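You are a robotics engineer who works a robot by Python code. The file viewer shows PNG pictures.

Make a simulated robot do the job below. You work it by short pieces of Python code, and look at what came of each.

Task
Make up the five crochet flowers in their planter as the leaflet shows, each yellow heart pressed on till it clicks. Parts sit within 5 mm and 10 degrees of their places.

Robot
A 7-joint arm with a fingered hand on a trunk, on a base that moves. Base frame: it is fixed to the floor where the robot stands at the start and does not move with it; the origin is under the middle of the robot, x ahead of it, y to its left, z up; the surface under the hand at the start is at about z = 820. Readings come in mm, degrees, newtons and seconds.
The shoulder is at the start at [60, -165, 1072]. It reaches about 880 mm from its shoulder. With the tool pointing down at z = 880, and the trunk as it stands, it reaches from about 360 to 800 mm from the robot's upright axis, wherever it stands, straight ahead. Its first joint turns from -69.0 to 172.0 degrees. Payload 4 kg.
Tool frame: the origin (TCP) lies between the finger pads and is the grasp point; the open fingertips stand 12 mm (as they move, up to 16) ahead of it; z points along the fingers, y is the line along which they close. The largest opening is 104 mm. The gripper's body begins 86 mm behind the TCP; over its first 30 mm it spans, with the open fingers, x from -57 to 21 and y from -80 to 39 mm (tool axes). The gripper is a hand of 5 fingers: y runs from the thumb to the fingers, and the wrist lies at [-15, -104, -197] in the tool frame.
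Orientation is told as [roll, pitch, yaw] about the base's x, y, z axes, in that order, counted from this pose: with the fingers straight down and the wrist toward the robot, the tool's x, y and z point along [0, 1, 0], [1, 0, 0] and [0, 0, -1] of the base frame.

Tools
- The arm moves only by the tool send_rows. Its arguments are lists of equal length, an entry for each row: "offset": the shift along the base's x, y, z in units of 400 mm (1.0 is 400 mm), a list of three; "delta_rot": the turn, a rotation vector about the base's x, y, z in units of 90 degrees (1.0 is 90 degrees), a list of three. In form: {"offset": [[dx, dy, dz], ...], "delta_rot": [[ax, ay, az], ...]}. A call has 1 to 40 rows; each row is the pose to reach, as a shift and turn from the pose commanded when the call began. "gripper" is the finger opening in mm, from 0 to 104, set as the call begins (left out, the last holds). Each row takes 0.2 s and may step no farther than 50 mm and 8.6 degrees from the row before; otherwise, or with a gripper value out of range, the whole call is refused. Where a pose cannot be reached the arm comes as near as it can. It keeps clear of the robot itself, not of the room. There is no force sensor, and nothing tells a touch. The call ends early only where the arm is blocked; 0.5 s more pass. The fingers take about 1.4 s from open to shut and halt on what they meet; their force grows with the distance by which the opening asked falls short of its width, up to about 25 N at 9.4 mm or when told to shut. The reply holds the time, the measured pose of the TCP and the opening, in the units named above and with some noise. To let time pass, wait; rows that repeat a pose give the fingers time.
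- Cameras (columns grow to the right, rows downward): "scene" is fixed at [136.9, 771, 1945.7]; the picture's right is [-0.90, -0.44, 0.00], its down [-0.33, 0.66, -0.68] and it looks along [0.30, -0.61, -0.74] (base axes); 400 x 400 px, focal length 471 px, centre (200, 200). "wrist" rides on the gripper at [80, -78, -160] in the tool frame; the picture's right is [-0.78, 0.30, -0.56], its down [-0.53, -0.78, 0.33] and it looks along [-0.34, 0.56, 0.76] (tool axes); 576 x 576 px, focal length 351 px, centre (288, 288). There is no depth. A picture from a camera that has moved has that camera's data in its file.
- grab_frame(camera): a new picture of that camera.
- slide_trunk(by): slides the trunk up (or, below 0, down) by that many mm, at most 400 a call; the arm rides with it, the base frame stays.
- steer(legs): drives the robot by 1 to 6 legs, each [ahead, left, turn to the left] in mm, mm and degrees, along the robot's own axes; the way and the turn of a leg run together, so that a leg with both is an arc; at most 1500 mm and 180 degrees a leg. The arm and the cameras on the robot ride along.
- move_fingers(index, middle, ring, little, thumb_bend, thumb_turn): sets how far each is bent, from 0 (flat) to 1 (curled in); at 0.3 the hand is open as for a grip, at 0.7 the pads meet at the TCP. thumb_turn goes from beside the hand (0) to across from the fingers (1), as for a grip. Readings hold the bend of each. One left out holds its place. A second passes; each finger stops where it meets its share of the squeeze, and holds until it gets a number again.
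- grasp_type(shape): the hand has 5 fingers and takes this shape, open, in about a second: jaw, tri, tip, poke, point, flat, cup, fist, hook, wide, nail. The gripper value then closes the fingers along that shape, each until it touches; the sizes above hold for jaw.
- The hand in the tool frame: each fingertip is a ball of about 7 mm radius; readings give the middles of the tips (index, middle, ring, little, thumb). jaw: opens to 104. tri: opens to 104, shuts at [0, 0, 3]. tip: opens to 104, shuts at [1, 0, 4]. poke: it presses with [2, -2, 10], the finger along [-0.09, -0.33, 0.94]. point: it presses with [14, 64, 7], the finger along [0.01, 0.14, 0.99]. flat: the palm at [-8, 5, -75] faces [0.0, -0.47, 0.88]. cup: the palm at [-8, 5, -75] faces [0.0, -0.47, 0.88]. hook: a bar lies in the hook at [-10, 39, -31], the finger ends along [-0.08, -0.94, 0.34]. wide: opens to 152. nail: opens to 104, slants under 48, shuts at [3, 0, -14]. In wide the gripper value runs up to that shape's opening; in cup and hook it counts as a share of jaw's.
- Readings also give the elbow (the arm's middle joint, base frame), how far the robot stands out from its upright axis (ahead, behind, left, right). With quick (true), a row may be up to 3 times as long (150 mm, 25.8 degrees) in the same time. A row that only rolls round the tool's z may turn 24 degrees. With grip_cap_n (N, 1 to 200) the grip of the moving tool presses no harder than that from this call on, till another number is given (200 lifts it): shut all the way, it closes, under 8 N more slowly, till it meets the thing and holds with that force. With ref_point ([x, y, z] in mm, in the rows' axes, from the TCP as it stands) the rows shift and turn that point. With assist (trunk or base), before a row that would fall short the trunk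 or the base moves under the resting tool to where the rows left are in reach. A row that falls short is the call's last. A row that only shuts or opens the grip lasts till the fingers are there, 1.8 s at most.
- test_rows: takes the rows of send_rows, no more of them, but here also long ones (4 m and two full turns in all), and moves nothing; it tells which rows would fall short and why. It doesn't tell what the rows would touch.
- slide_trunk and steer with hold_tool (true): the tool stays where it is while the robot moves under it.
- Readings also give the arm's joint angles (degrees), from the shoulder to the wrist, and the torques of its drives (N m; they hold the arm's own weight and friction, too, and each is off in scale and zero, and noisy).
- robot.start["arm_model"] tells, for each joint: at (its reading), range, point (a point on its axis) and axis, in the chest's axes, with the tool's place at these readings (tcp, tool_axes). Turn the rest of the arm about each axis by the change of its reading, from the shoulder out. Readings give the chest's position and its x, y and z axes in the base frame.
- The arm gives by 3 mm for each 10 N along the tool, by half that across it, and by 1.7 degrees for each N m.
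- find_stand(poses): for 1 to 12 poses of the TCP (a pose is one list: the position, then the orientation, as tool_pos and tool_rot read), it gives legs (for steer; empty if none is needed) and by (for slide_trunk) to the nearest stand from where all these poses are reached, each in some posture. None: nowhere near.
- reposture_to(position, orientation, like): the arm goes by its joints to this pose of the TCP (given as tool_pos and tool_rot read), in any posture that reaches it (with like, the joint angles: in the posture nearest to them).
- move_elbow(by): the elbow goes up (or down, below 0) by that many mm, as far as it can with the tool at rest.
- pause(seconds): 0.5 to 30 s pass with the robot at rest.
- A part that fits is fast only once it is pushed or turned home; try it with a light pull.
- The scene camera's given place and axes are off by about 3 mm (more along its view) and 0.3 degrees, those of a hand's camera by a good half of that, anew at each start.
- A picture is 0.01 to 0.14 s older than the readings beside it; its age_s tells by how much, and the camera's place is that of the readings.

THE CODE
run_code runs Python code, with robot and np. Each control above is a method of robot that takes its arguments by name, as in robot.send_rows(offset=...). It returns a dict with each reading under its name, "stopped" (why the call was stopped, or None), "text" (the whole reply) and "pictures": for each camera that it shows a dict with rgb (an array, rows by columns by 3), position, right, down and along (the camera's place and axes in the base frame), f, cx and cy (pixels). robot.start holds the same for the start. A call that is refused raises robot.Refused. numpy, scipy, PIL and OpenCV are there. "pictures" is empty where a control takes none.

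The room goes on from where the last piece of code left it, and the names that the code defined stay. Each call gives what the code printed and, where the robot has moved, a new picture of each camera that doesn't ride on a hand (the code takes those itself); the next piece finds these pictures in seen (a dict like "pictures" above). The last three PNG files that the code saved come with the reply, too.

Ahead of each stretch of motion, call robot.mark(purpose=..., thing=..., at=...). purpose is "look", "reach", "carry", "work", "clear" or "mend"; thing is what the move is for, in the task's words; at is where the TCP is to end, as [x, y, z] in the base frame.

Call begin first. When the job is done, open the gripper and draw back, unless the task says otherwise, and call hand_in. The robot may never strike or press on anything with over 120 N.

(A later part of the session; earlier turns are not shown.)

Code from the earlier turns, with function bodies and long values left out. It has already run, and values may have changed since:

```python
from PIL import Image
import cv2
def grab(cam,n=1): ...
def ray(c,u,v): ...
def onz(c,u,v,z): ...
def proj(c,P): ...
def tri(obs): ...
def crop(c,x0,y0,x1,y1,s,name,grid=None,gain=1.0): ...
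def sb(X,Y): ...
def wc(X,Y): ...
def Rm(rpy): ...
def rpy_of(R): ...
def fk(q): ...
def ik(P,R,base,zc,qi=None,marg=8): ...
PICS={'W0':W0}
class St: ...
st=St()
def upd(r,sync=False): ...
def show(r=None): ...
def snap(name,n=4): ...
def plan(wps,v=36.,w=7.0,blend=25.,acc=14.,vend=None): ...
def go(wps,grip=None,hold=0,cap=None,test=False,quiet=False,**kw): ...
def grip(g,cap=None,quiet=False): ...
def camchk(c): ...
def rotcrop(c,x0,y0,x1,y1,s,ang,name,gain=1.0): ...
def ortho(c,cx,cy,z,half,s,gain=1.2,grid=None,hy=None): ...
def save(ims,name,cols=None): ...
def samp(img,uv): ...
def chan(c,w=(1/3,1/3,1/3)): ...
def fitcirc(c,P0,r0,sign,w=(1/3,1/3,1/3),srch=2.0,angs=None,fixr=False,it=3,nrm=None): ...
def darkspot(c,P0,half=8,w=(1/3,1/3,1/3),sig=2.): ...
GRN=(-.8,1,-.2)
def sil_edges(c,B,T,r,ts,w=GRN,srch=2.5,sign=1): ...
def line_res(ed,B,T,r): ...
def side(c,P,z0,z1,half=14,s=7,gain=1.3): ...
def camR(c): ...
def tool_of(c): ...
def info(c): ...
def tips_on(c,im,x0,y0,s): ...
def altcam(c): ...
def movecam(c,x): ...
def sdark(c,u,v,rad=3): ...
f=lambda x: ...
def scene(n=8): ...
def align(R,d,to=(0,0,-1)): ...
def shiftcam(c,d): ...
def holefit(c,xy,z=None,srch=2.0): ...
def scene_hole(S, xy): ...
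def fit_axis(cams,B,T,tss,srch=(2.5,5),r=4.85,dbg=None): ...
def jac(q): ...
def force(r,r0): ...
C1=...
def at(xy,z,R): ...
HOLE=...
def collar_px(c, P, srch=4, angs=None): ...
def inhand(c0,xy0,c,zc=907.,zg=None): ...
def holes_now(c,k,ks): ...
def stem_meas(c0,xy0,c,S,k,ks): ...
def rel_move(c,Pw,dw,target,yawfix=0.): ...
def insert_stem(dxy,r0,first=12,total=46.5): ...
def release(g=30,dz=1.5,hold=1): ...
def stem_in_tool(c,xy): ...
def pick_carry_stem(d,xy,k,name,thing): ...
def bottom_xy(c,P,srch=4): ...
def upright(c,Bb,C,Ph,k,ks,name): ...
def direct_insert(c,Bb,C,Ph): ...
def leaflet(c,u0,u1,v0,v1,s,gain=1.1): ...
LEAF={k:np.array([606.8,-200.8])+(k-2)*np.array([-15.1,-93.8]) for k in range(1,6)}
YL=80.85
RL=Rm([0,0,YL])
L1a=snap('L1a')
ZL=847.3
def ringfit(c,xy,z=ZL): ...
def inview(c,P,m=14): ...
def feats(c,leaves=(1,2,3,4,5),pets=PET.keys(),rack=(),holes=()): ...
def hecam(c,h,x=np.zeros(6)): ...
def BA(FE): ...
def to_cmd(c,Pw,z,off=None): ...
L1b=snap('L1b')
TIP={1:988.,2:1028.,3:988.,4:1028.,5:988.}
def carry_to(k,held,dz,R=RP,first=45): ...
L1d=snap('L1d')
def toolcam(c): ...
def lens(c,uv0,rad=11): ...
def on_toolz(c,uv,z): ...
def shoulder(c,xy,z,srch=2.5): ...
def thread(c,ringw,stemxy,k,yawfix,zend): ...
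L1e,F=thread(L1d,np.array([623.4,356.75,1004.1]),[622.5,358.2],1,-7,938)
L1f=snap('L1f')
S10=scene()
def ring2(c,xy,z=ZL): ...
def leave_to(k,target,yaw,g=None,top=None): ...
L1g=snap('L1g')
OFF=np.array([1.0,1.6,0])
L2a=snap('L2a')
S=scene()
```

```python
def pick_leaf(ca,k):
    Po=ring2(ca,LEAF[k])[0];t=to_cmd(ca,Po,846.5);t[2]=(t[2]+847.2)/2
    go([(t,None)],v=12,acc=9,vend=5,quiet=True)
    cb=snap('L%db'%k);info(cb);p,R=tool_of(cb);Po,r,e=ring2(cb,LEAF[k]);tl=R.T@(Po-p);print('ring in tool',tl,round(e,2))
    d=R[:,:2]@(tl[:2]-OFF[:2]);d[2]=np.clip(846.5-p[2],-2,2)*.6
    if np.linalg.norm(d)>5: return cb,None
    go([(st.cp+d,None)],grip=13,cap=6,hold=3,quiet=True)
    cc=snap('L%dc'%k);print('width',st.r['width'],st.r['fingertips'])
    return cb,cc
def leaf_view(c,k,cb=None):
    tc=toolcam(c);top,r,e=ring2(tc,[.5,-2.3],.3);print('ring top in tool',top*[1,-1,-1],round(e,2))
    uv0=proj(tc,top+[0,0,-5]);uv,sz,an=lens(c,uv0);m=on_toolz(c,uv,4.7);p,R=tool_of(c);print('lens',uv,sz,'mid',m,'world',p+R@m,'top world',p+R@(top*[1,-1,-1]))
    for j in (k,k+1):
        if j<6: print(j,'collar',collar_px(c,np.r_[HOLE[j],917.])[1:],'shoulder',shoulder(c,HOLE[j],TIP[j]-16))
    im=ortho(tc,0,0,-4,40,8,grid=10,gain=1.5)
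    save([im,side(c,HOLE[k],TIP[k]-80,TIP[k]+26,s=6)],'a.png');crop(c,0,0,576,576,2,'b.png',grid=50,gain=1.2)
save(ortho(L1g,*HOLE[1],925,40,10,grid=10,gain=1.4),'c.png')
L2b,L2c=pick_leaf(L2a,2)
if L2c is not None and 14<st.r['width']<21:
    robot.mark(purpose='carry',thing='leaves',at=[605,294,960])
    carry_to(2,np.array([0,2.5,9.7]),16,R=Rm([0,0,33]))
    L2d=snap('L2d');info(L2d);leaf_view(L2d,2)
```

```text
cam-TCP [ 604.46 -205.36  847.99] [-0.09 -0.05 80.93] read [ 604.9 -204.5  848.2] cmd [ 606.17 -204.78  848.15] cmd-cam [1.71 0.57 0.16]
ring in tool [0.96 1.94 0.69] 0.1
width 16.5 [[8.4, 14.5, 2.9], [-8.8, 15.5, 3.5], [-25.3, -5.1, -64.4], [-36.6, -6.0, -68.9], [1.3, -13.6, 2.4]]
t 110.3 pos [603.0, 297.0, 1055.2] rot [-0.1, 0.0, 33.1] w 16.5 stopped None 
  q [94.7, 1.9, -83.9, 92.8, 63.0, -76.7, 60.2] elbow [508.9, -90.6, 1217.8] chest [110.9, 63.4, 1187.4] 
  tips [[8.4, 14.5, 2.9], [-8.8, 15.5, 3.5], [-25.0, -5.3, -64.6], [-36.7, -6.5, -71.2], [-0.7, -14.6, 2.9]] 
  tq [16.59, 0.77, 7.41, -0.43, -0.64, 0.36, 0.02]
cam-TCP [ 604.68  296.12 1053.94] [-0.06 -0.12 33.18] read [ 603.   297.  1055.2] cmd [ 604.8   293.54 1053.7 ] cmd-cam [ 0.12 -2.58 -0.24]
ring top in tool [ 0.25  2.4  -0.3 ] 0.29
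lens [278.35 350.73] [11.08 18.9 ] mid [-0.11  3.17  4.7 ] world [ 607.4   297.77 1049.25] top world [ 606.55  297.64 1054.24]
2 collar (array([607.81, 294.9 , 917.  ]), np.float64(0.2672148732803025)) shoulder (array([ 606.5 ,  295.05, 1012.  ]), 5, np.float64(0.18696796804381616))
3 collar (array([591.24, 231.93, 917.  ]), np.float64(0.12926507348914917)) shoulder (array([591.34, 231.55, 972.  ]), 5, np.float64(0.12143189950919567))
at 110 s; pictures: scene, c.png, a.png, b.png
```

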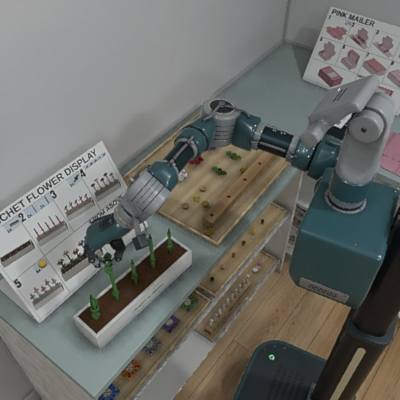

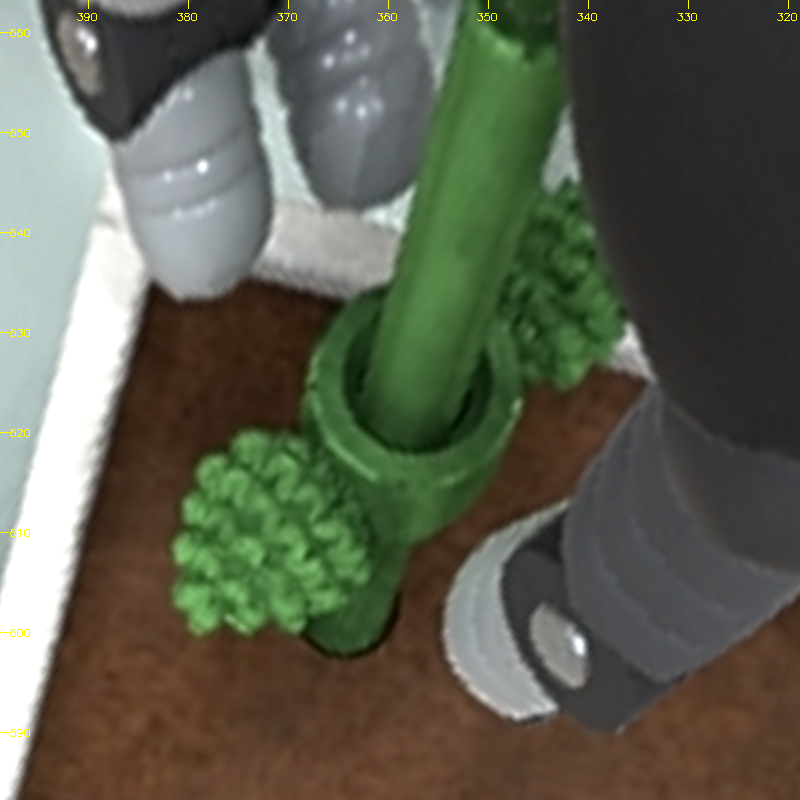

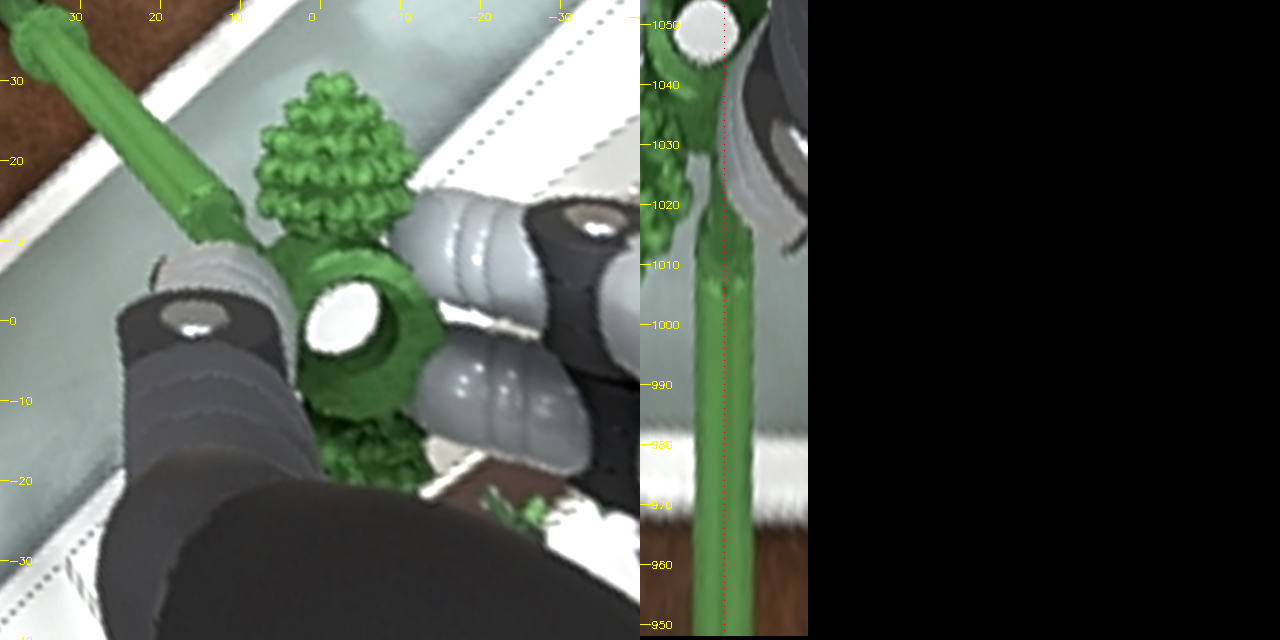

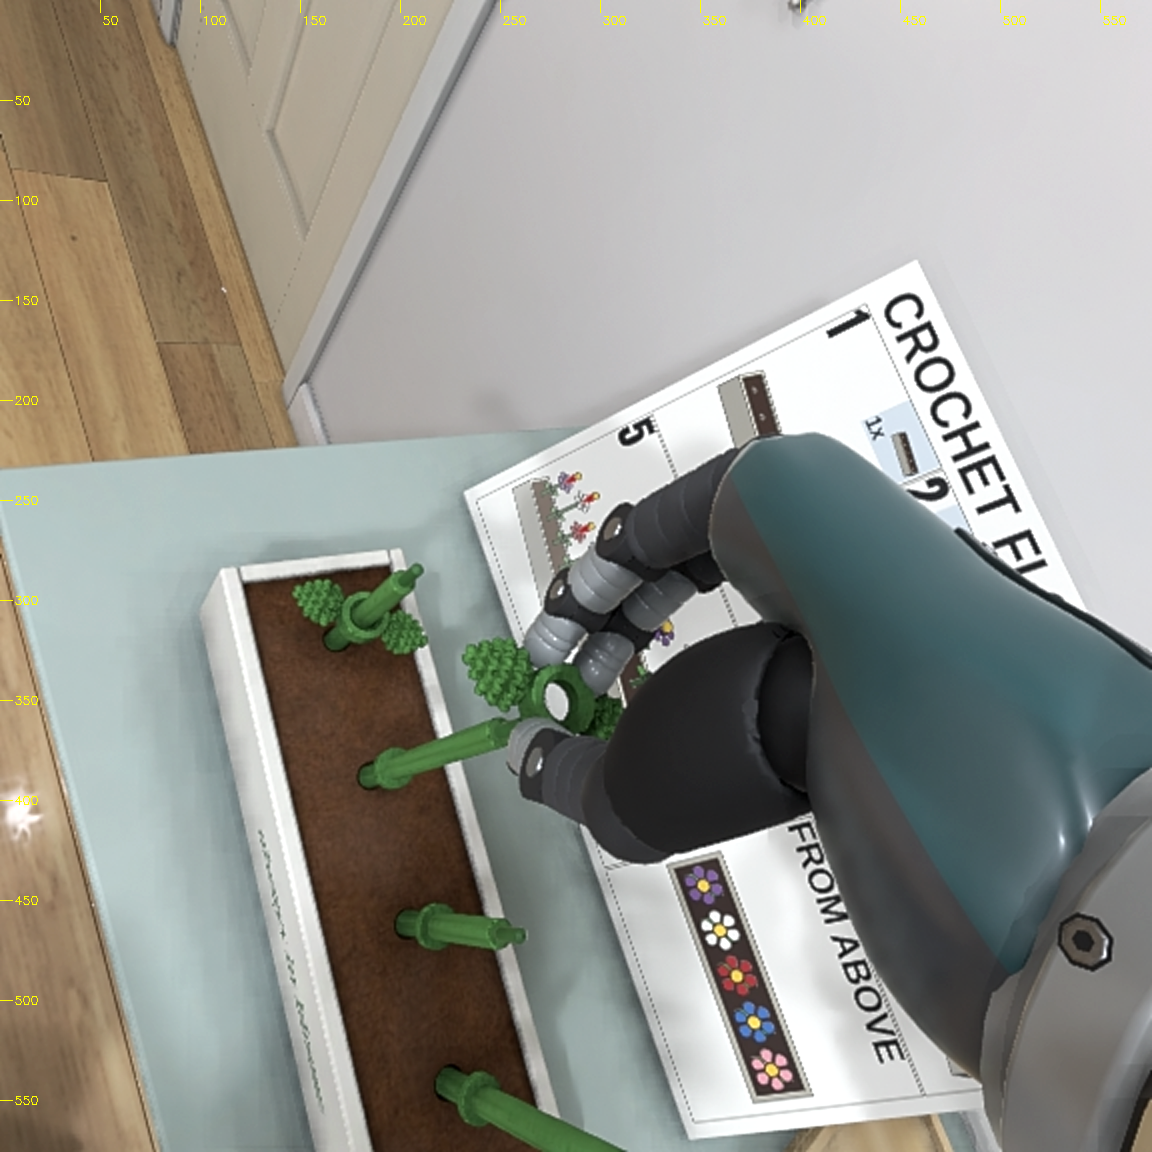

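```python
def leafang(c,xy,z,a0,draw=False):
    s=6;h=40;im=ortho(c,xy[0],xy[1],z,h,s,1.3)
    if draw:
        a=np.radians(a0);d=np.array([-np.sin(a),-np.cos(a)])
        for da,col in((0,(255,0,0)),(10,(255,255,0)),(-10,(255,255,0))):
            a=np.radians(a0+da);d=np.array([-np.sin(a),-np.cos(a)])
            for sg in(1,-1): cv2.line(im,tuple((h*s+sg*d*26*s).astype(int)),tuple((h*s+sg*d*38*s).astype(int)),col,1)
    return im
save([leafang(L2d,[623.6,359.0],z,-54.3,True) for z in (922,925)]+[leafang(C1,[606.8,-200.8],z,-9.15,True) for z in (841,844)],'a.png',2)
```

```text
at 110 s; pictures: a.png
```

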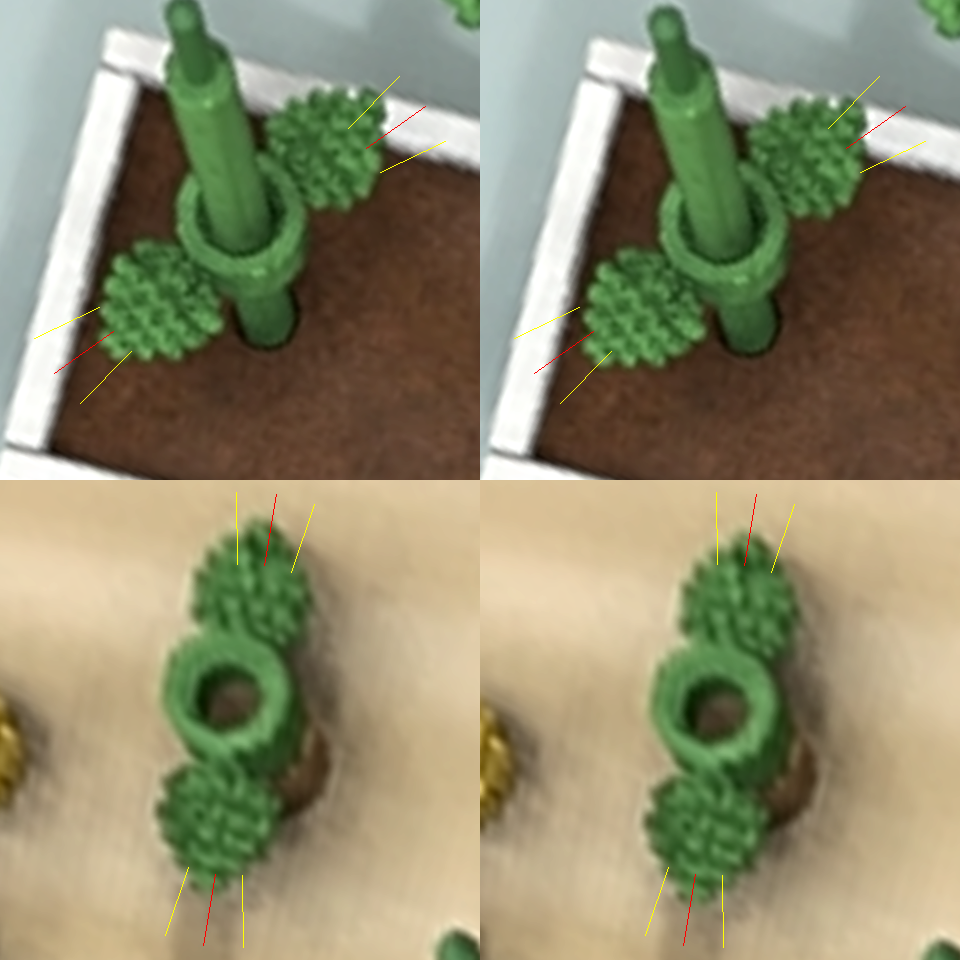

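```python
ims=[]
for c,dz in((L1d,4),(L1e,4),(L1f,4),(L1g,12),(L2c,4),(L2d,4)):
    p,R=tool_of(c);ctr=p+R@[0,2.6,dz];ims.append(leafang(c,ctr[:2],ctr[2],-54.3 if c is not L2c else -9.15,True))
save(ims,'a.png',3)
```

```text
at 110 s; pictures: a.png
```

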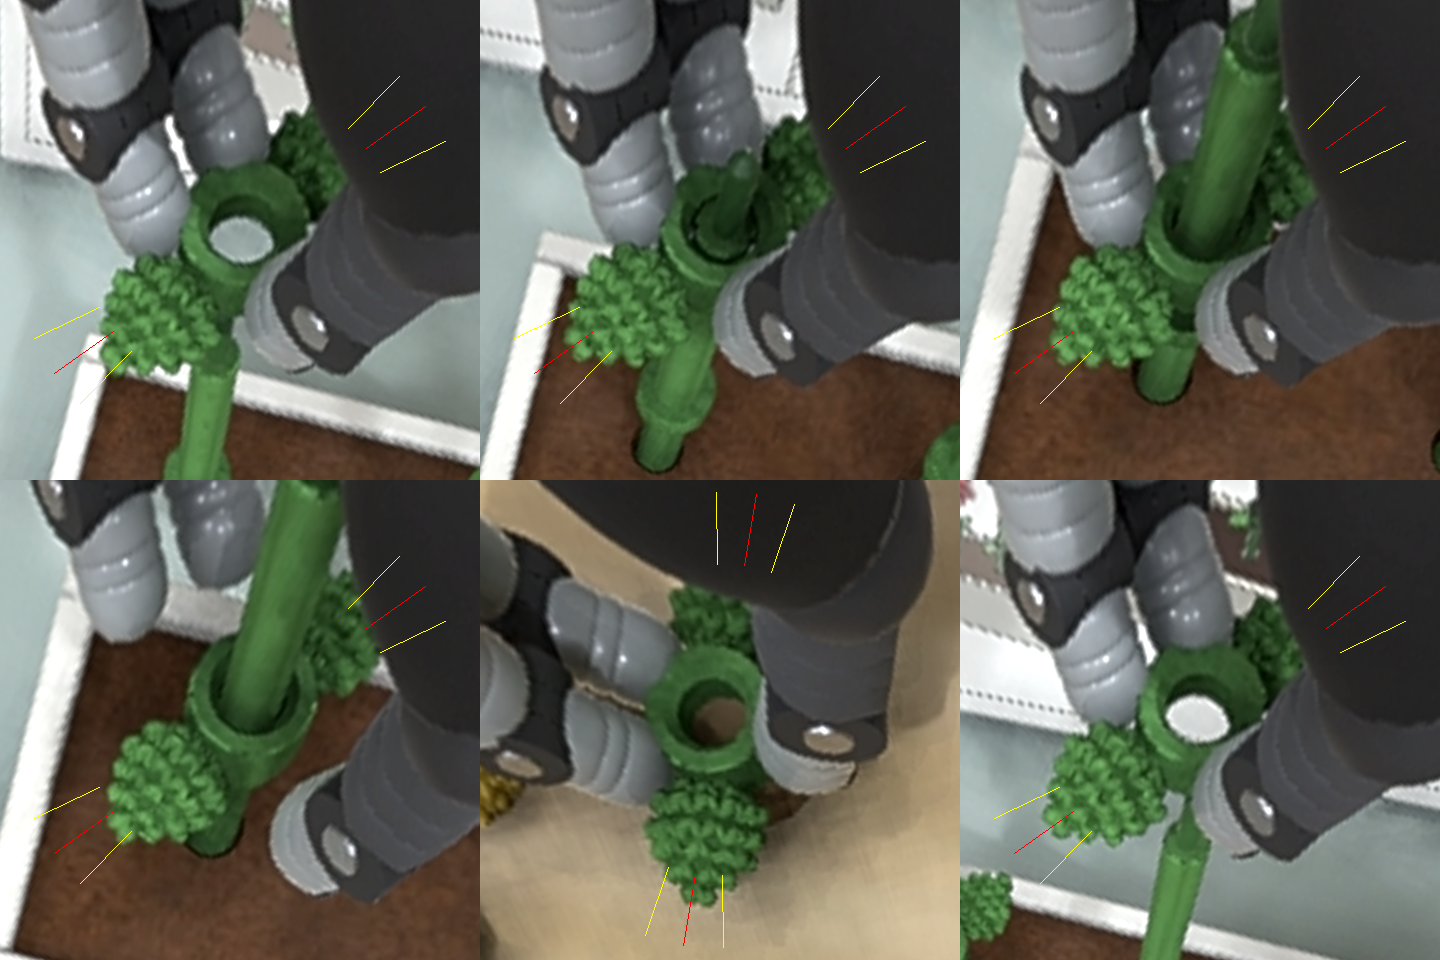

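```python
def thread(c,ringw,stemxy,k,yawfix,zend):
    P1,R1=rel_move(c,ringw,None,np.r_[stemxy,TIP[k]+8],yawfix)
    dz=P1[2]-(TIP[k]+8)
    go([(P1,R1),(np.r_[P1[:2],TIP[k]-20+dz],R1)],v=10,acc=7,vend=4,blend=3,quiet=True)
    F=force(st.r,c['rd']);print('F on the shoulder',F,st.pos,st.r['width'])
    c2=snap('t%d'%len(PICS),2);top,r,e=ring2(toolcam(c2),[.5,-2.3],.3);print('ring top',top*[1,-1,-1],round(e,2))
    if F[2]>2 or np.linalg.norm(top[:2]-[.3,-2.4])>2.2: return c2,False
    go([(np.r_[st.cp[:2],zend],None)],v=14,acc=8,vend=5,quiet=True)
    print('F at the end',force(st.r,c['rd']),st.pos,st.r['width'])
    return snap('t%d'%len(PICS),2),True
L2e,ok=thread(L2d,np.array([607.2,297.7,1049.2]),[606.8,295.0],2,-3,962)
crop(L2e,200,270,380,420,6,'a.png',grid=10,gain=1.6);print(ok)
```

```text
F on the shoulder [ 0.6   0.16 -1.26] [ 603.5  292.2 1011.7] 16.5
ring top [ 0.31  2.75 -0.3 ] 0.17
F at the end [ 1.39  0.34 -1.89] [602.9 291.6 960.5] 16.5
True
at 113 s; pictures: scene, a.png
```

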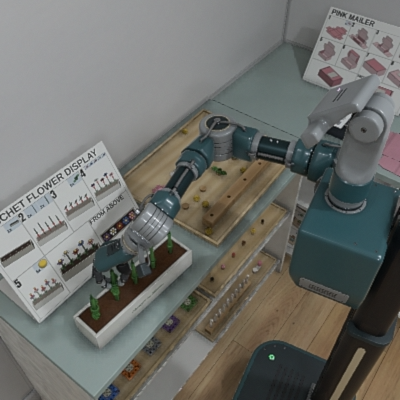

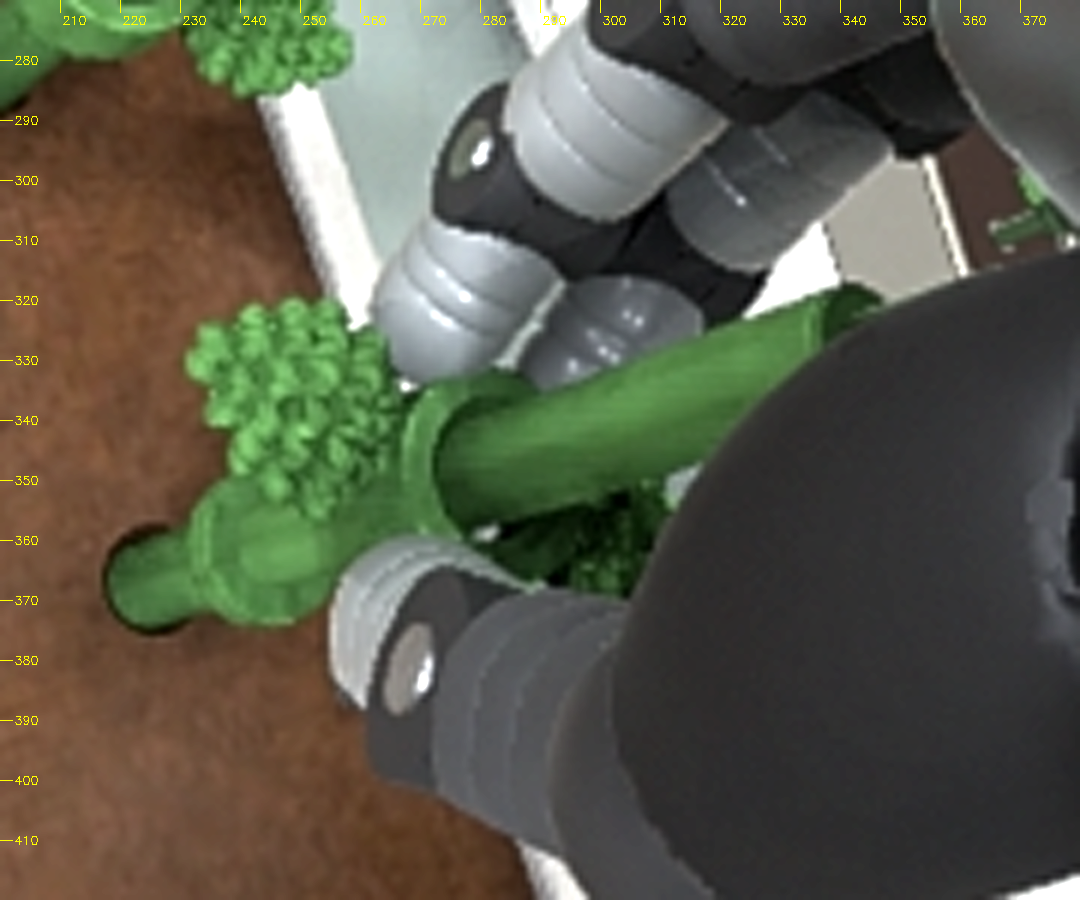

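```python
robot.mark(purpose='clear',thing='leaves',at=[604,292,1058])
release(34,dz=0,hold=2)
L2g=snap('L2g')
cc=collar_px(L2g,np.r_[HOLE[2],927.])[1];print(cc)
save([leafang(L2g,HOLE[2],924,-54.3,True),leafang(L2g,HOLE[1],924,-54.3,True),side(L2g,HOLE[2],880,960,half=30,s=6)],'a.png')
```

```text
[603.61 294.49 927.  ]
at 115 s; pictures: scene, a.png
```

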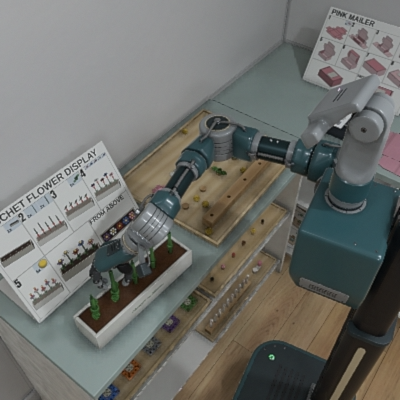

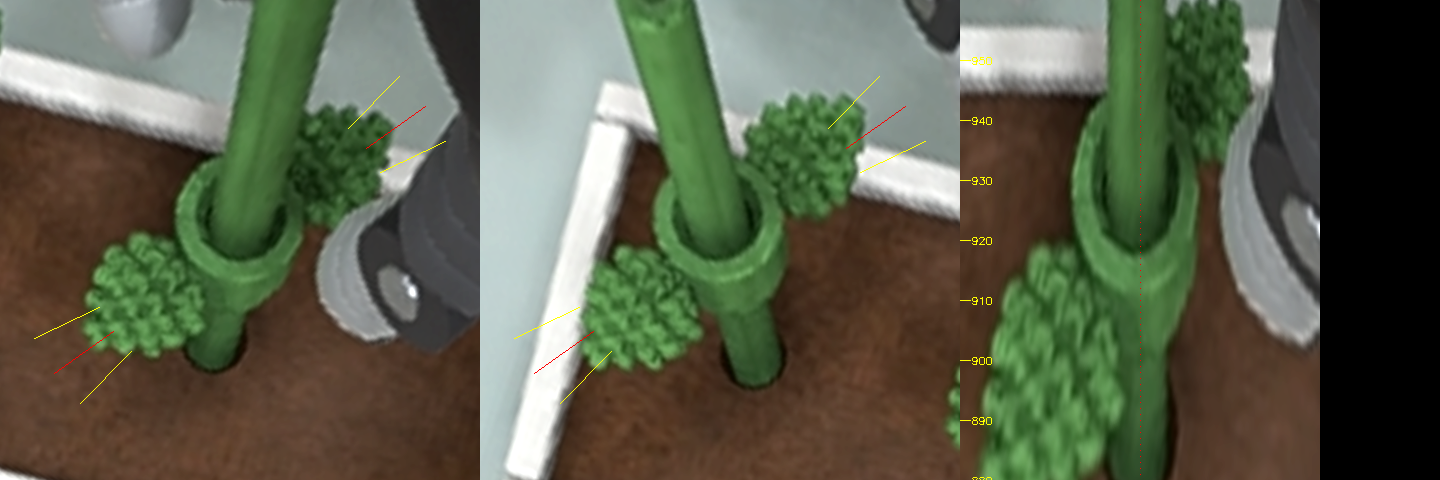

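```python
def fetch_leaf(kprev,k):
    robot.mark(purpose='reach',thing='leaves',at=np.r_[LEAF[k],847].round().tolist())
    leave_to(kprev,at(LEAF[k],866,RL)+[0,-1,0],YL)
    ca=snap('L%da'%k);info(ca);x=ring2(ca,LEAF[k]);print(x)
    if x[2]>.3 or np.linalg.norm(x[0][:2]-LEAF[k])>5.5:
        crop(ca,0,0,576,576,2,'b.png',grid=50,gain=1.2);return None
    cb,cc=pick_leaf(ca,k)
    if cc is None or not 14<st.r['width']<21:
        crop(cc or cb,200,290,350,400,7,'a.png',grid=10,gain=1.6);return None
    robot.mark(purpose='carry',thing='leaves',at=np.r_[HOLE[k],TIP[k]-55].round().tolist())
    carry_to(k,np.array([0,2.8,9.7]),15,R=Rm([0,0,31]))
    cd=snap('L%dd'%k);info(cd);leaf_view(cd,k)
    p,R=tool_of(cd);ctr=p+R@[0,2.8,4]
    save([leafang(cd,ctr[:2],ctr[2],-54.3,True)]+[leafang(cd,HOLE[j],924,-54.3,True) for j in range(max(1,k-2),k)],'c.png')
    return cd
L3d=fetch_leaf(2,3)
```

```text
t 119.5 pos [589.4, -294.6, 863.4] rot [0.1, -0.1, 81.0] w 35.1 stopped None 
  q [66.6, 73.5, -80.5, 81.5, 123.4, -68.8, -84.8] elbow [275.0, -419.5, 1143.9] chest [111.6, 61.1, 1184.3] 
  tips [[8.3, 23.6, 2.9], [-9.1, 24.5, 3.8], [-25.0, -7.3, -55.7], [-36.4, -7.9, -62.1], [0.3, -24.7, 2.3]] 
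  tq [10.92, 5.14, 7.12, 0.81, 0.66, 0.03, 0.03]
cam-TCP [ 591.28 -294.49  863.71] [ 0.24 -0.12 80.75] read [ 589.4 -294.6  863.4] cmd [ 592.43 -297.34  866.  ] cmd-cam [ 1.15 -2.85  2.29]
(array([ 590.75, -295.38,  847.3 ]), 10.3, np.float64(0.10821824229179643))
cam-TCP [ 591.77 -298.47  847.05] [ 0.15 -0.05 80.85] read [ 591.4 -300.   848.3] cmd [ 592.63 -299.98  848.  ] cmd-cam [ 0.86 -1.51  0.94]
ring in tool [ 2.93  2.21 -0.24] 0.1
width 15.8 [[7.6, 12.5, 3.5], [-7.7, 14.8, 2.4], [-24.5, -6.5, -60.3], [-36.1, -8.2, -66.1], [-0.4, -12.8, 2.5]]
t 126.0 pos [586.2, 228.8, 1012.2] rot [0.0, 0.0, 30.8] w 14.3 stopped None 
  q [90.1, 12.7, -85.7, 107.1, 57.8, -78.0, 66.0] elbow [506.1, -156.9, 1185.0] chest [111.2, 63.8, 1183.5] 
  tips [[8.9, 12.4, 4.6], [-9.1, 15.1, 3.7], [-25.2, -6.6, -58.2], [-35.9, -8.0, -64.4], [-0.2, -15.2, 3.3]] 
  tq [16.35, 0.47, 7.64, 0.37, -0.71, 0.36, 0.05]
cam-TCP [ 585.56  229.35 1010.53] [ 0.11  0.1  30.94] read [ 586.2  228.8 1012.2] cmd [ 588.3   229.56 1012.7 ] cmd-cam [2.74 0.2  2.17]
ring top in tool [ 0.14  0.7  -0.3 ] 0.15
lens [277.72 354.01] [10.76 18.94] mid [-0.42  1.24  4.7 ] world [ 586.83  229.63 1005.83] top world [ 586.09  229.83 1010.83]
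3 collar (array([589.89, 230.88, 917.  ]), np.float64(0.23671434445402997)) shoulder (array([593.39, 230.63, 972.  ]), 5, np.float64(0.14423040971353462))
4 collar (array([574.64, 166.69, 917.  ]), np.float64(0.4014500786635053)) shoulder (array([ 573.28,  168.11, 1012.  ]), 5, np.float64(0.21453652570047232))
at 126 s; pictures: scene, a.png, b.png, c.png
```

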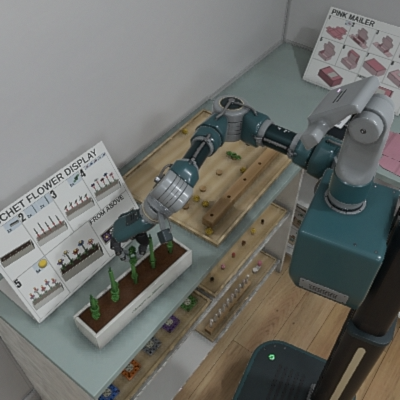

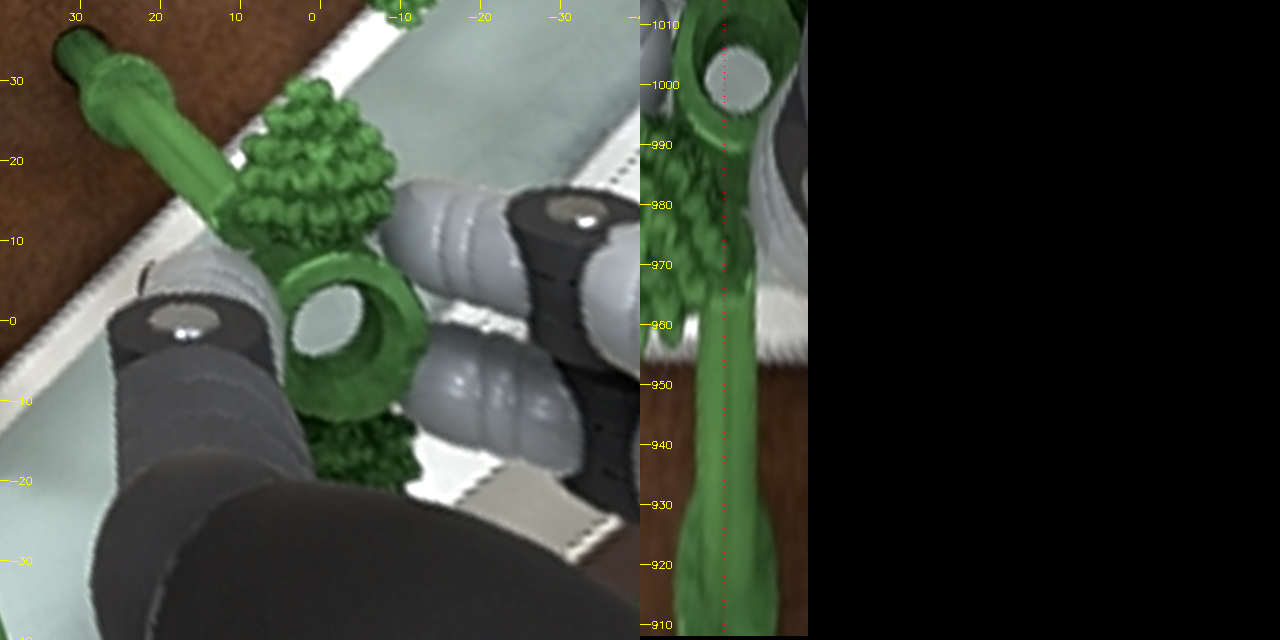

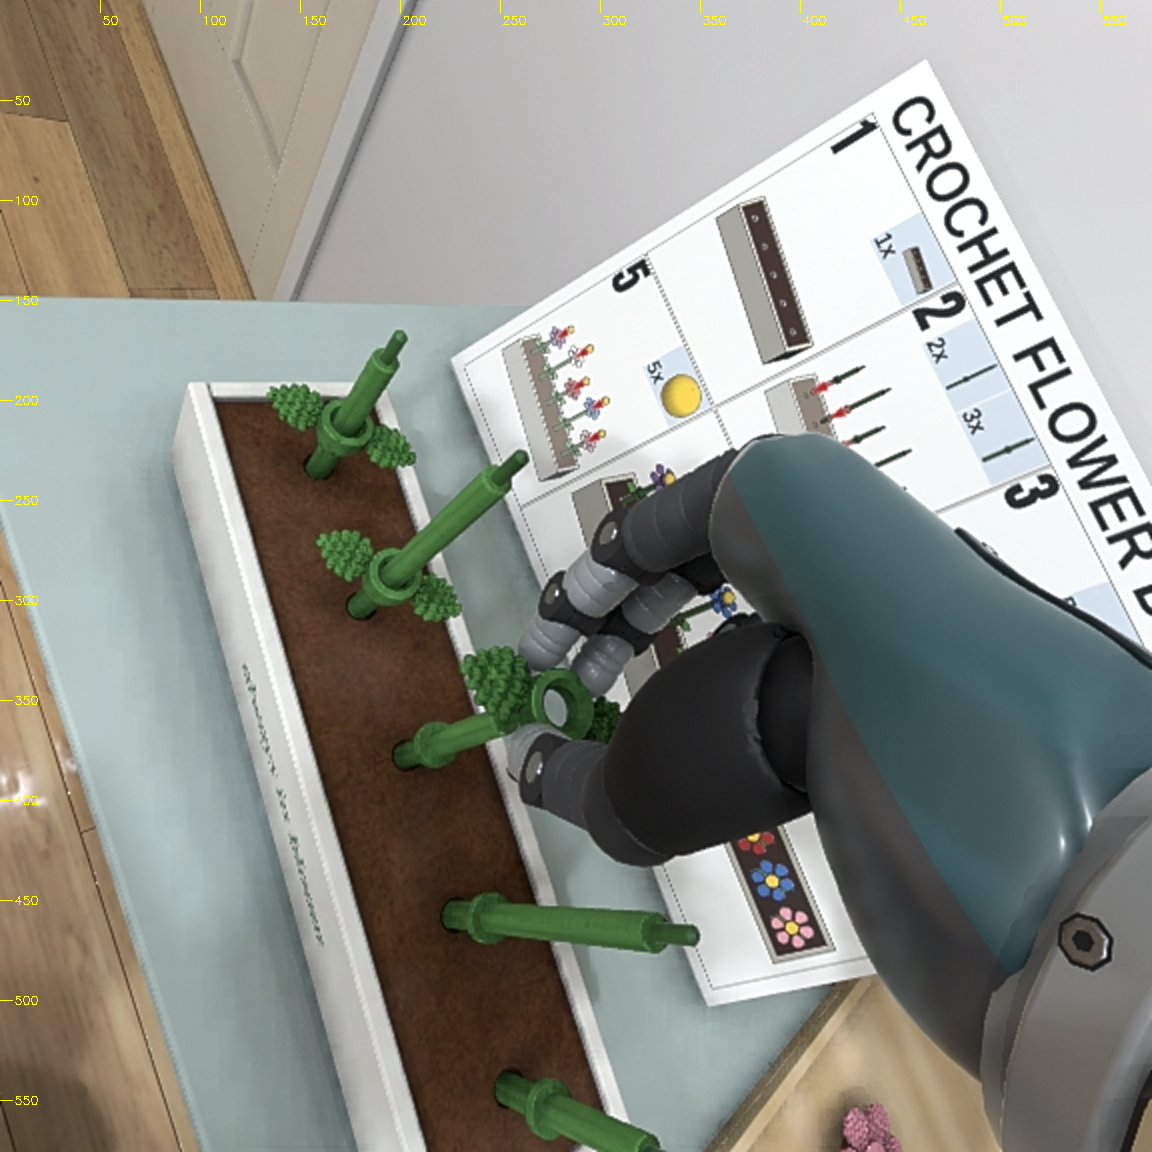

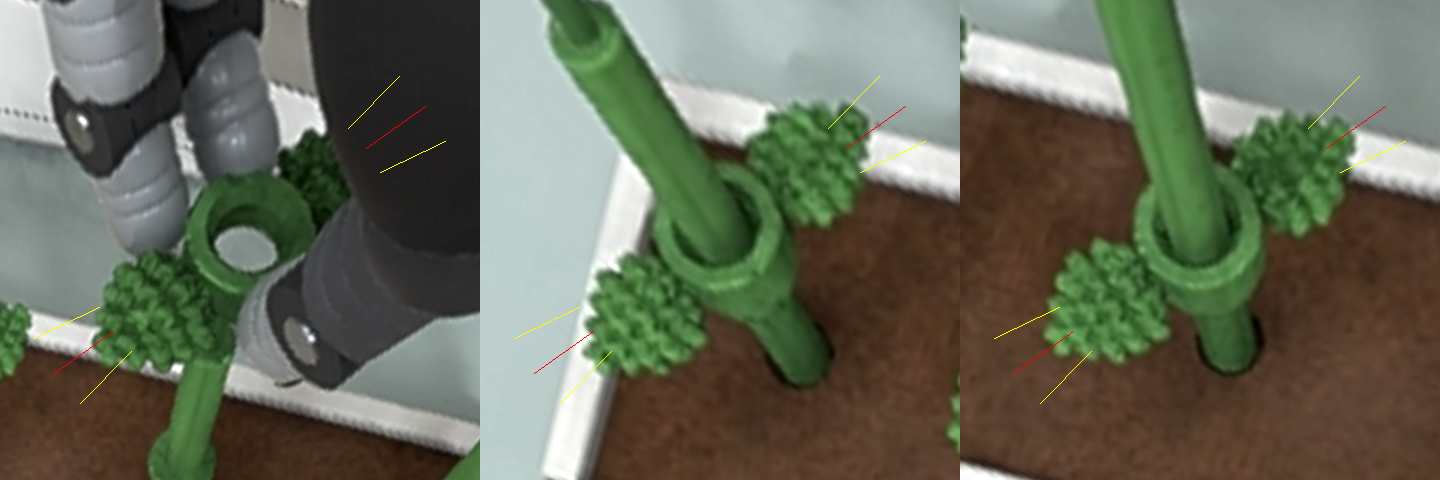

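```python
def finish_leaf(cd,ringw,stemxy,k,yawfix,zend):
    ce,ok=thread(cd,np.array(ringw),stemxy,k,yawfix,zend)
    if not ok:
        crop(ce,200,270,380,420,6,'a.png',grid=10,gain=1.6);return False
    robot.mark(purpose='clear',thing='leaves',at=np.r_[HOLE[k],1058].round().tolist())
    release(34,dz=0,hold=2)
    cg=snap('L%dg'%k)
    save([leafang(cg,HOLE[k],924,-54.3,True),side(cg,HOLE[k],880,960,half=30,s=6)],'a.png');return True
print(finish_leaf(L3d,[586.7,229.7,1005.8],[590.0,230.8],3,-3,938))
```

```text
F on the shoulder [-0.06  0.26  0.16] [589.5 231.3 974.2] 14.0
ring top [ 0.28  0.81 -0.3 ] 0.19
F at the end [ 1.23  0.6  -1.13] [590.4 228.9 936. ] 12.3
True
at 131 s; pictures: scene, a.png
```

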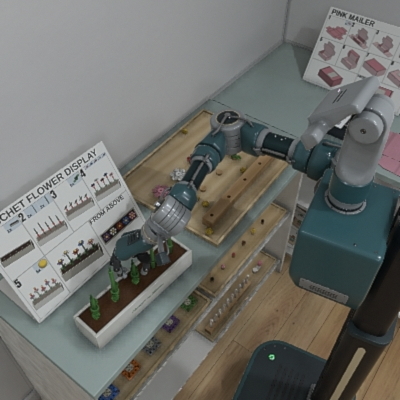

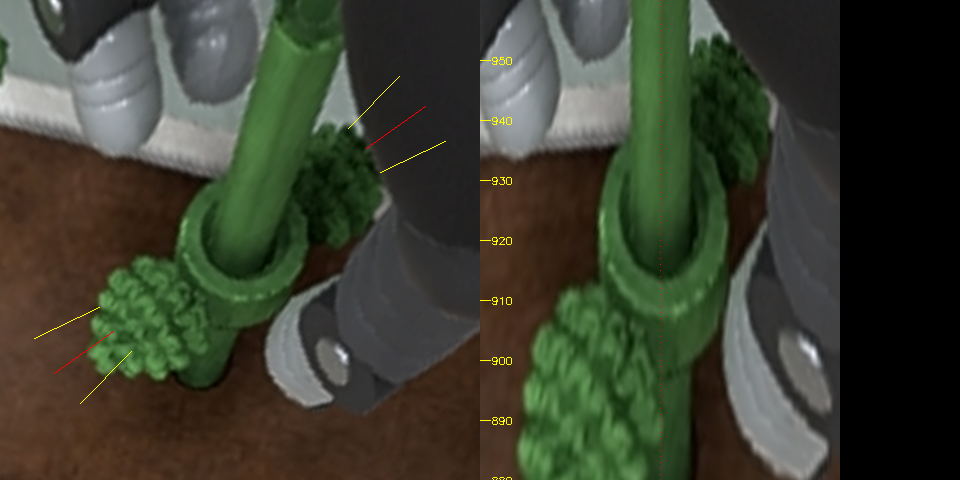

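```python
L4d=fetch_leaf(3,4)
```

```text
t 135.2 pos [575.3, -388.9, 865.2] rot [0.1, 0.0, 80.6] w 32.2 stopped None 
  q [63.8, 75.0, -76.9, 67.0, 126.3, -78.4, -97.8] elbow [265.5, -422.1, 1142.1] chest [110.8, 59.7, 1186.4] 
  tips [[9.3, 24.2, 4.1], [-8.9, 24.2, 3.9], [-24.8, -6.6, -56.5], [-37.3, -9.7, -61.9], [0.1, -24.7, 3.4]] 
  tq [11.28, 7.42, 6.47, 0.58, 0.62, -0.06, 0.06]
cam-TCP [ 576.87 -388.49  865.42] [ 0.09  0.11 80.58] read [ 575.3 -388.9  865.2] cmd [ 577.33 -391.14  866.  ] cmd-cam [ 0.46 -2.65  0.58]
(array([ 578.69, -389.2 ,  847.3 ]), 10.3, np.float64(0.09714891767324474))
cam-TCP [ 578.89 -392.06  845.8 ] [ 0.13  0.09 80.48] read [ 578.  -393.8  846. ] cmd [ 579.88 -393.59  847.14] cmd-cam [ 0.99 -1.53  1.34]
ring in tool [ 2.63  3.28 -1.5 ] 0.16
width 14.8 [[7.5, 12.8, 4.3], [-8.4, 14.4, 3.8], [-25.0, -6.8, -58.9], [-35.7, -7.7, -64.5], [0.9, -14.3, 2.6]]
t 141.5 pos [571.0, 166.1, 1052.1] rot [0.0, -0.3, 30.7] w 15.7 stopped None 
  q [92.8, 23.3, -81.0, 116.8, 63.6, -80.9, 63.8] elbow [485.1, -214.9, 1204.7] chest [112.1, 63.2, 1185.1] 
  tips [[8.9, 12.8, 3.0], [-8.4, 14.4, 3.8], [-24.9, -5.8, -64.7], [-37.1, -5.9, -69.1], [0.9, -14.3, 2.6]] 
  tq [15.44, 0.44, 7.15, -0.28, -0.75, 0.34, 0.05]
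cam-TCP [ 571.03  166.51 1052.21] [ 0.04 -0.2  30.67] read [ 571.   166.1 1052.1] cmd [ 572.    165.56 1052.7 ] cmd-cam [ 0.97 -0.95  0.49]
ring top in tool [-0.6   2.56 -0.3 ] 0.14
lens [279.44 351.98] [11.41 19.16] mid [-1.02  2.86  4.7 ] world [ 574.02  167.1  1047.52] top world [ 573.54  167.3  1052.52]
4 collar (array([573.17, 168.17, 917.  ]), np.float64(0.21305610046539275)) shoulder (array([ 571.  ,  168.26, 1012.  ]), 5, np.float64(0.16242521812471547))
5 collar (array([557.95, 102.83, 917.  ]), np.float64(0.1909075302145249)) shoulder (array([556.45, 104.04, 972.  ]), 5, np.float64(0.11245876836682742))
at 141 s; pictures: scene, a.png, b.png, c.png
```

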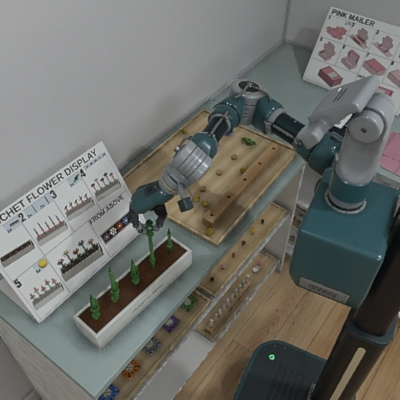

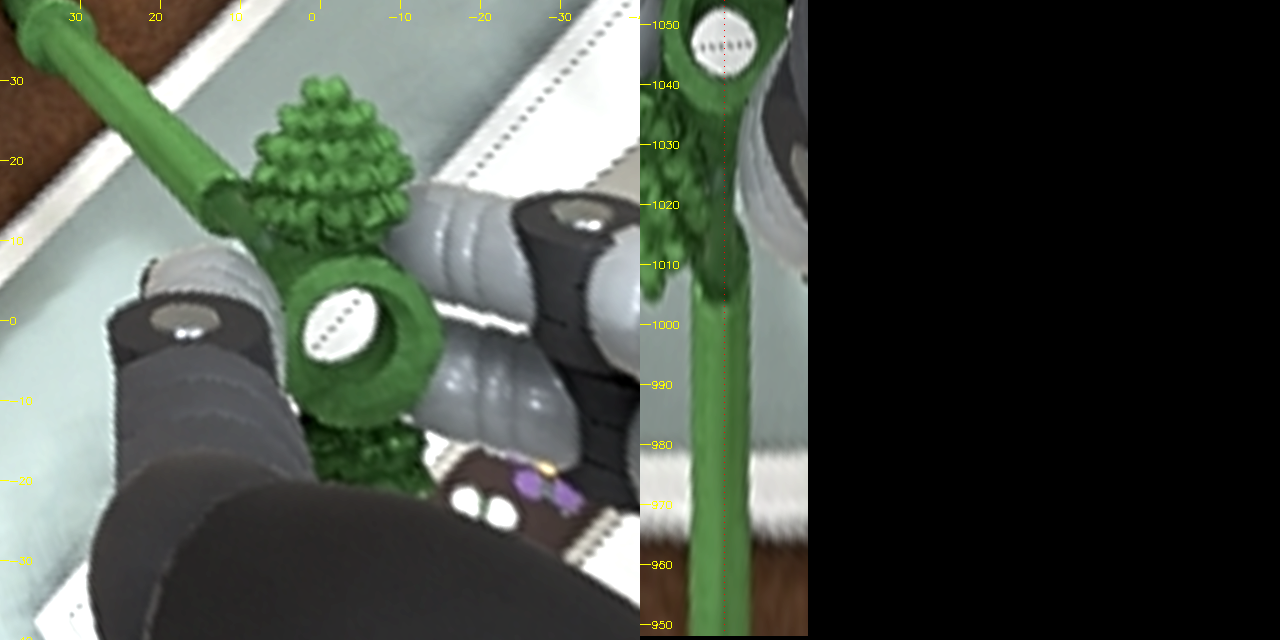

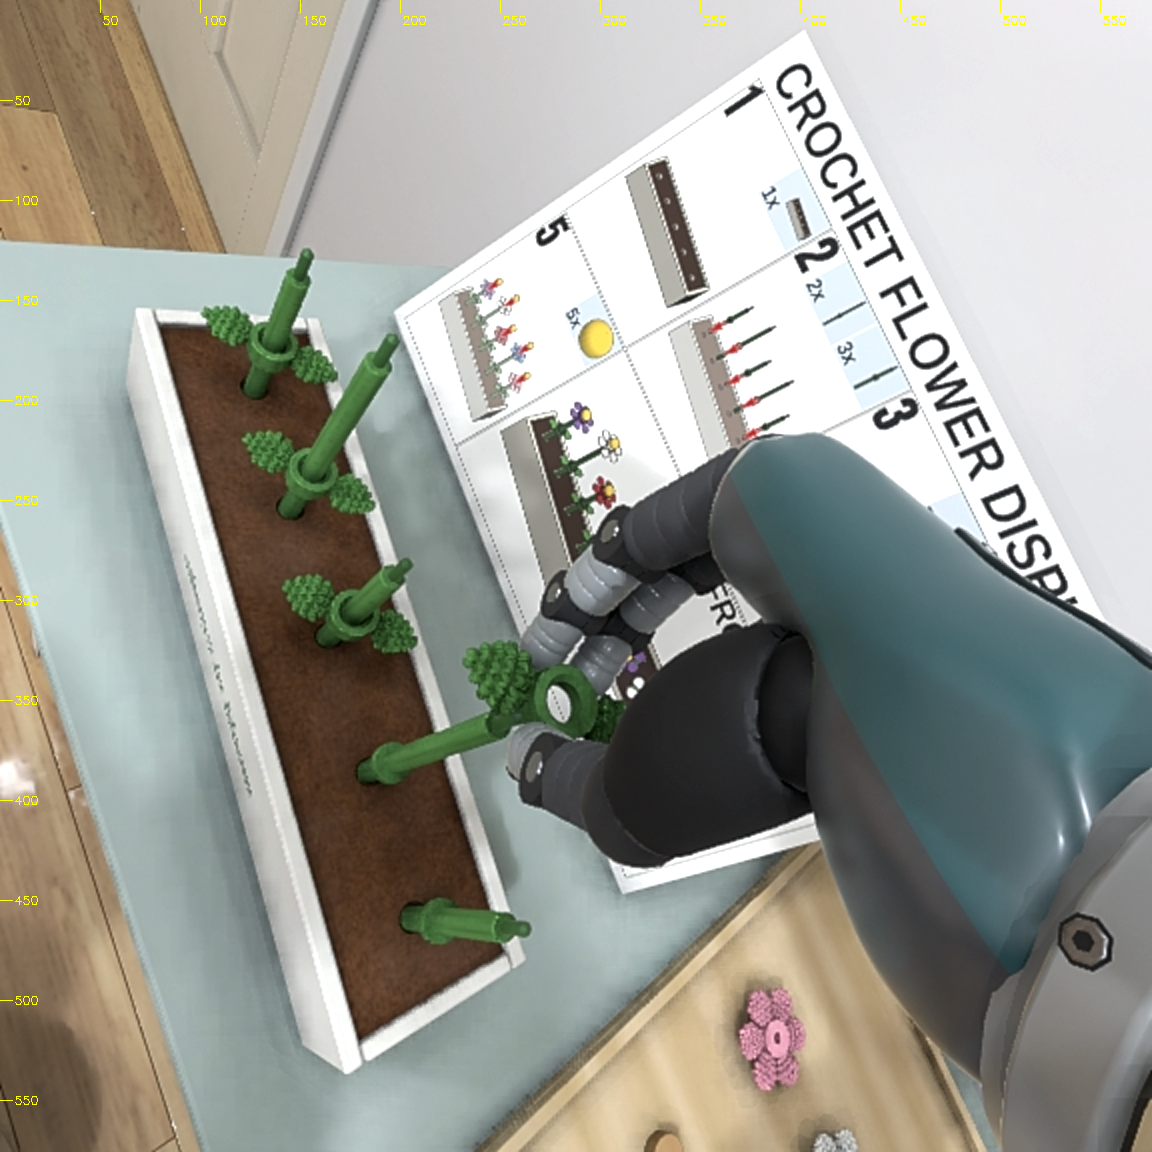

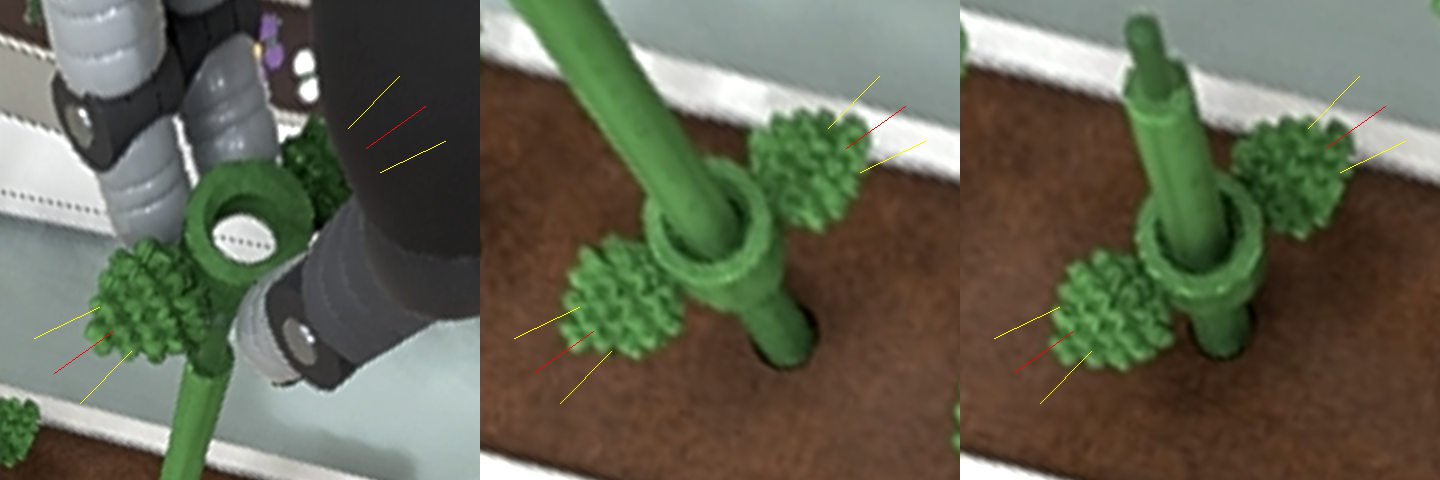

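```python
ok=finish_leaf(L4d,[573.5,167.1,1048.3],[572.0,168.2],4,0,962)
if ok:
    Image.open('a.png').save('d.png')
    go([(np.r_[st.cp[:2],1058],None),(np.r_[HOLE[5]+[14,10],1058],48),(at(LEAF[5],921,RL),YL),(at(LEAF[5],847,RL),YL),(at(LEAF[5],900,RL),YL)],test=True)
```

```text
F on the shoulder [ 1.95  0.5  -1.49] [ 569.4  168.2 1012.7] 15.5
ring top [-0.78  2.48 -0.3 ] 0.3
F at the end [ 4.17 -1.28  1.9 ] [569.5 167.6 962.8] 15.5
28 every row is in reach
fingertips at the last pose, as now bent (base frame): [[556.0, -459.0, 895.0], [573.0, -462.0, 895.0], [584.0, -495.0, 955.0], [596.0, -498.0, 961.0], [557.0, -509.0, 896.0]]
at 146 s; pictures: scene, a.png, d.png
```

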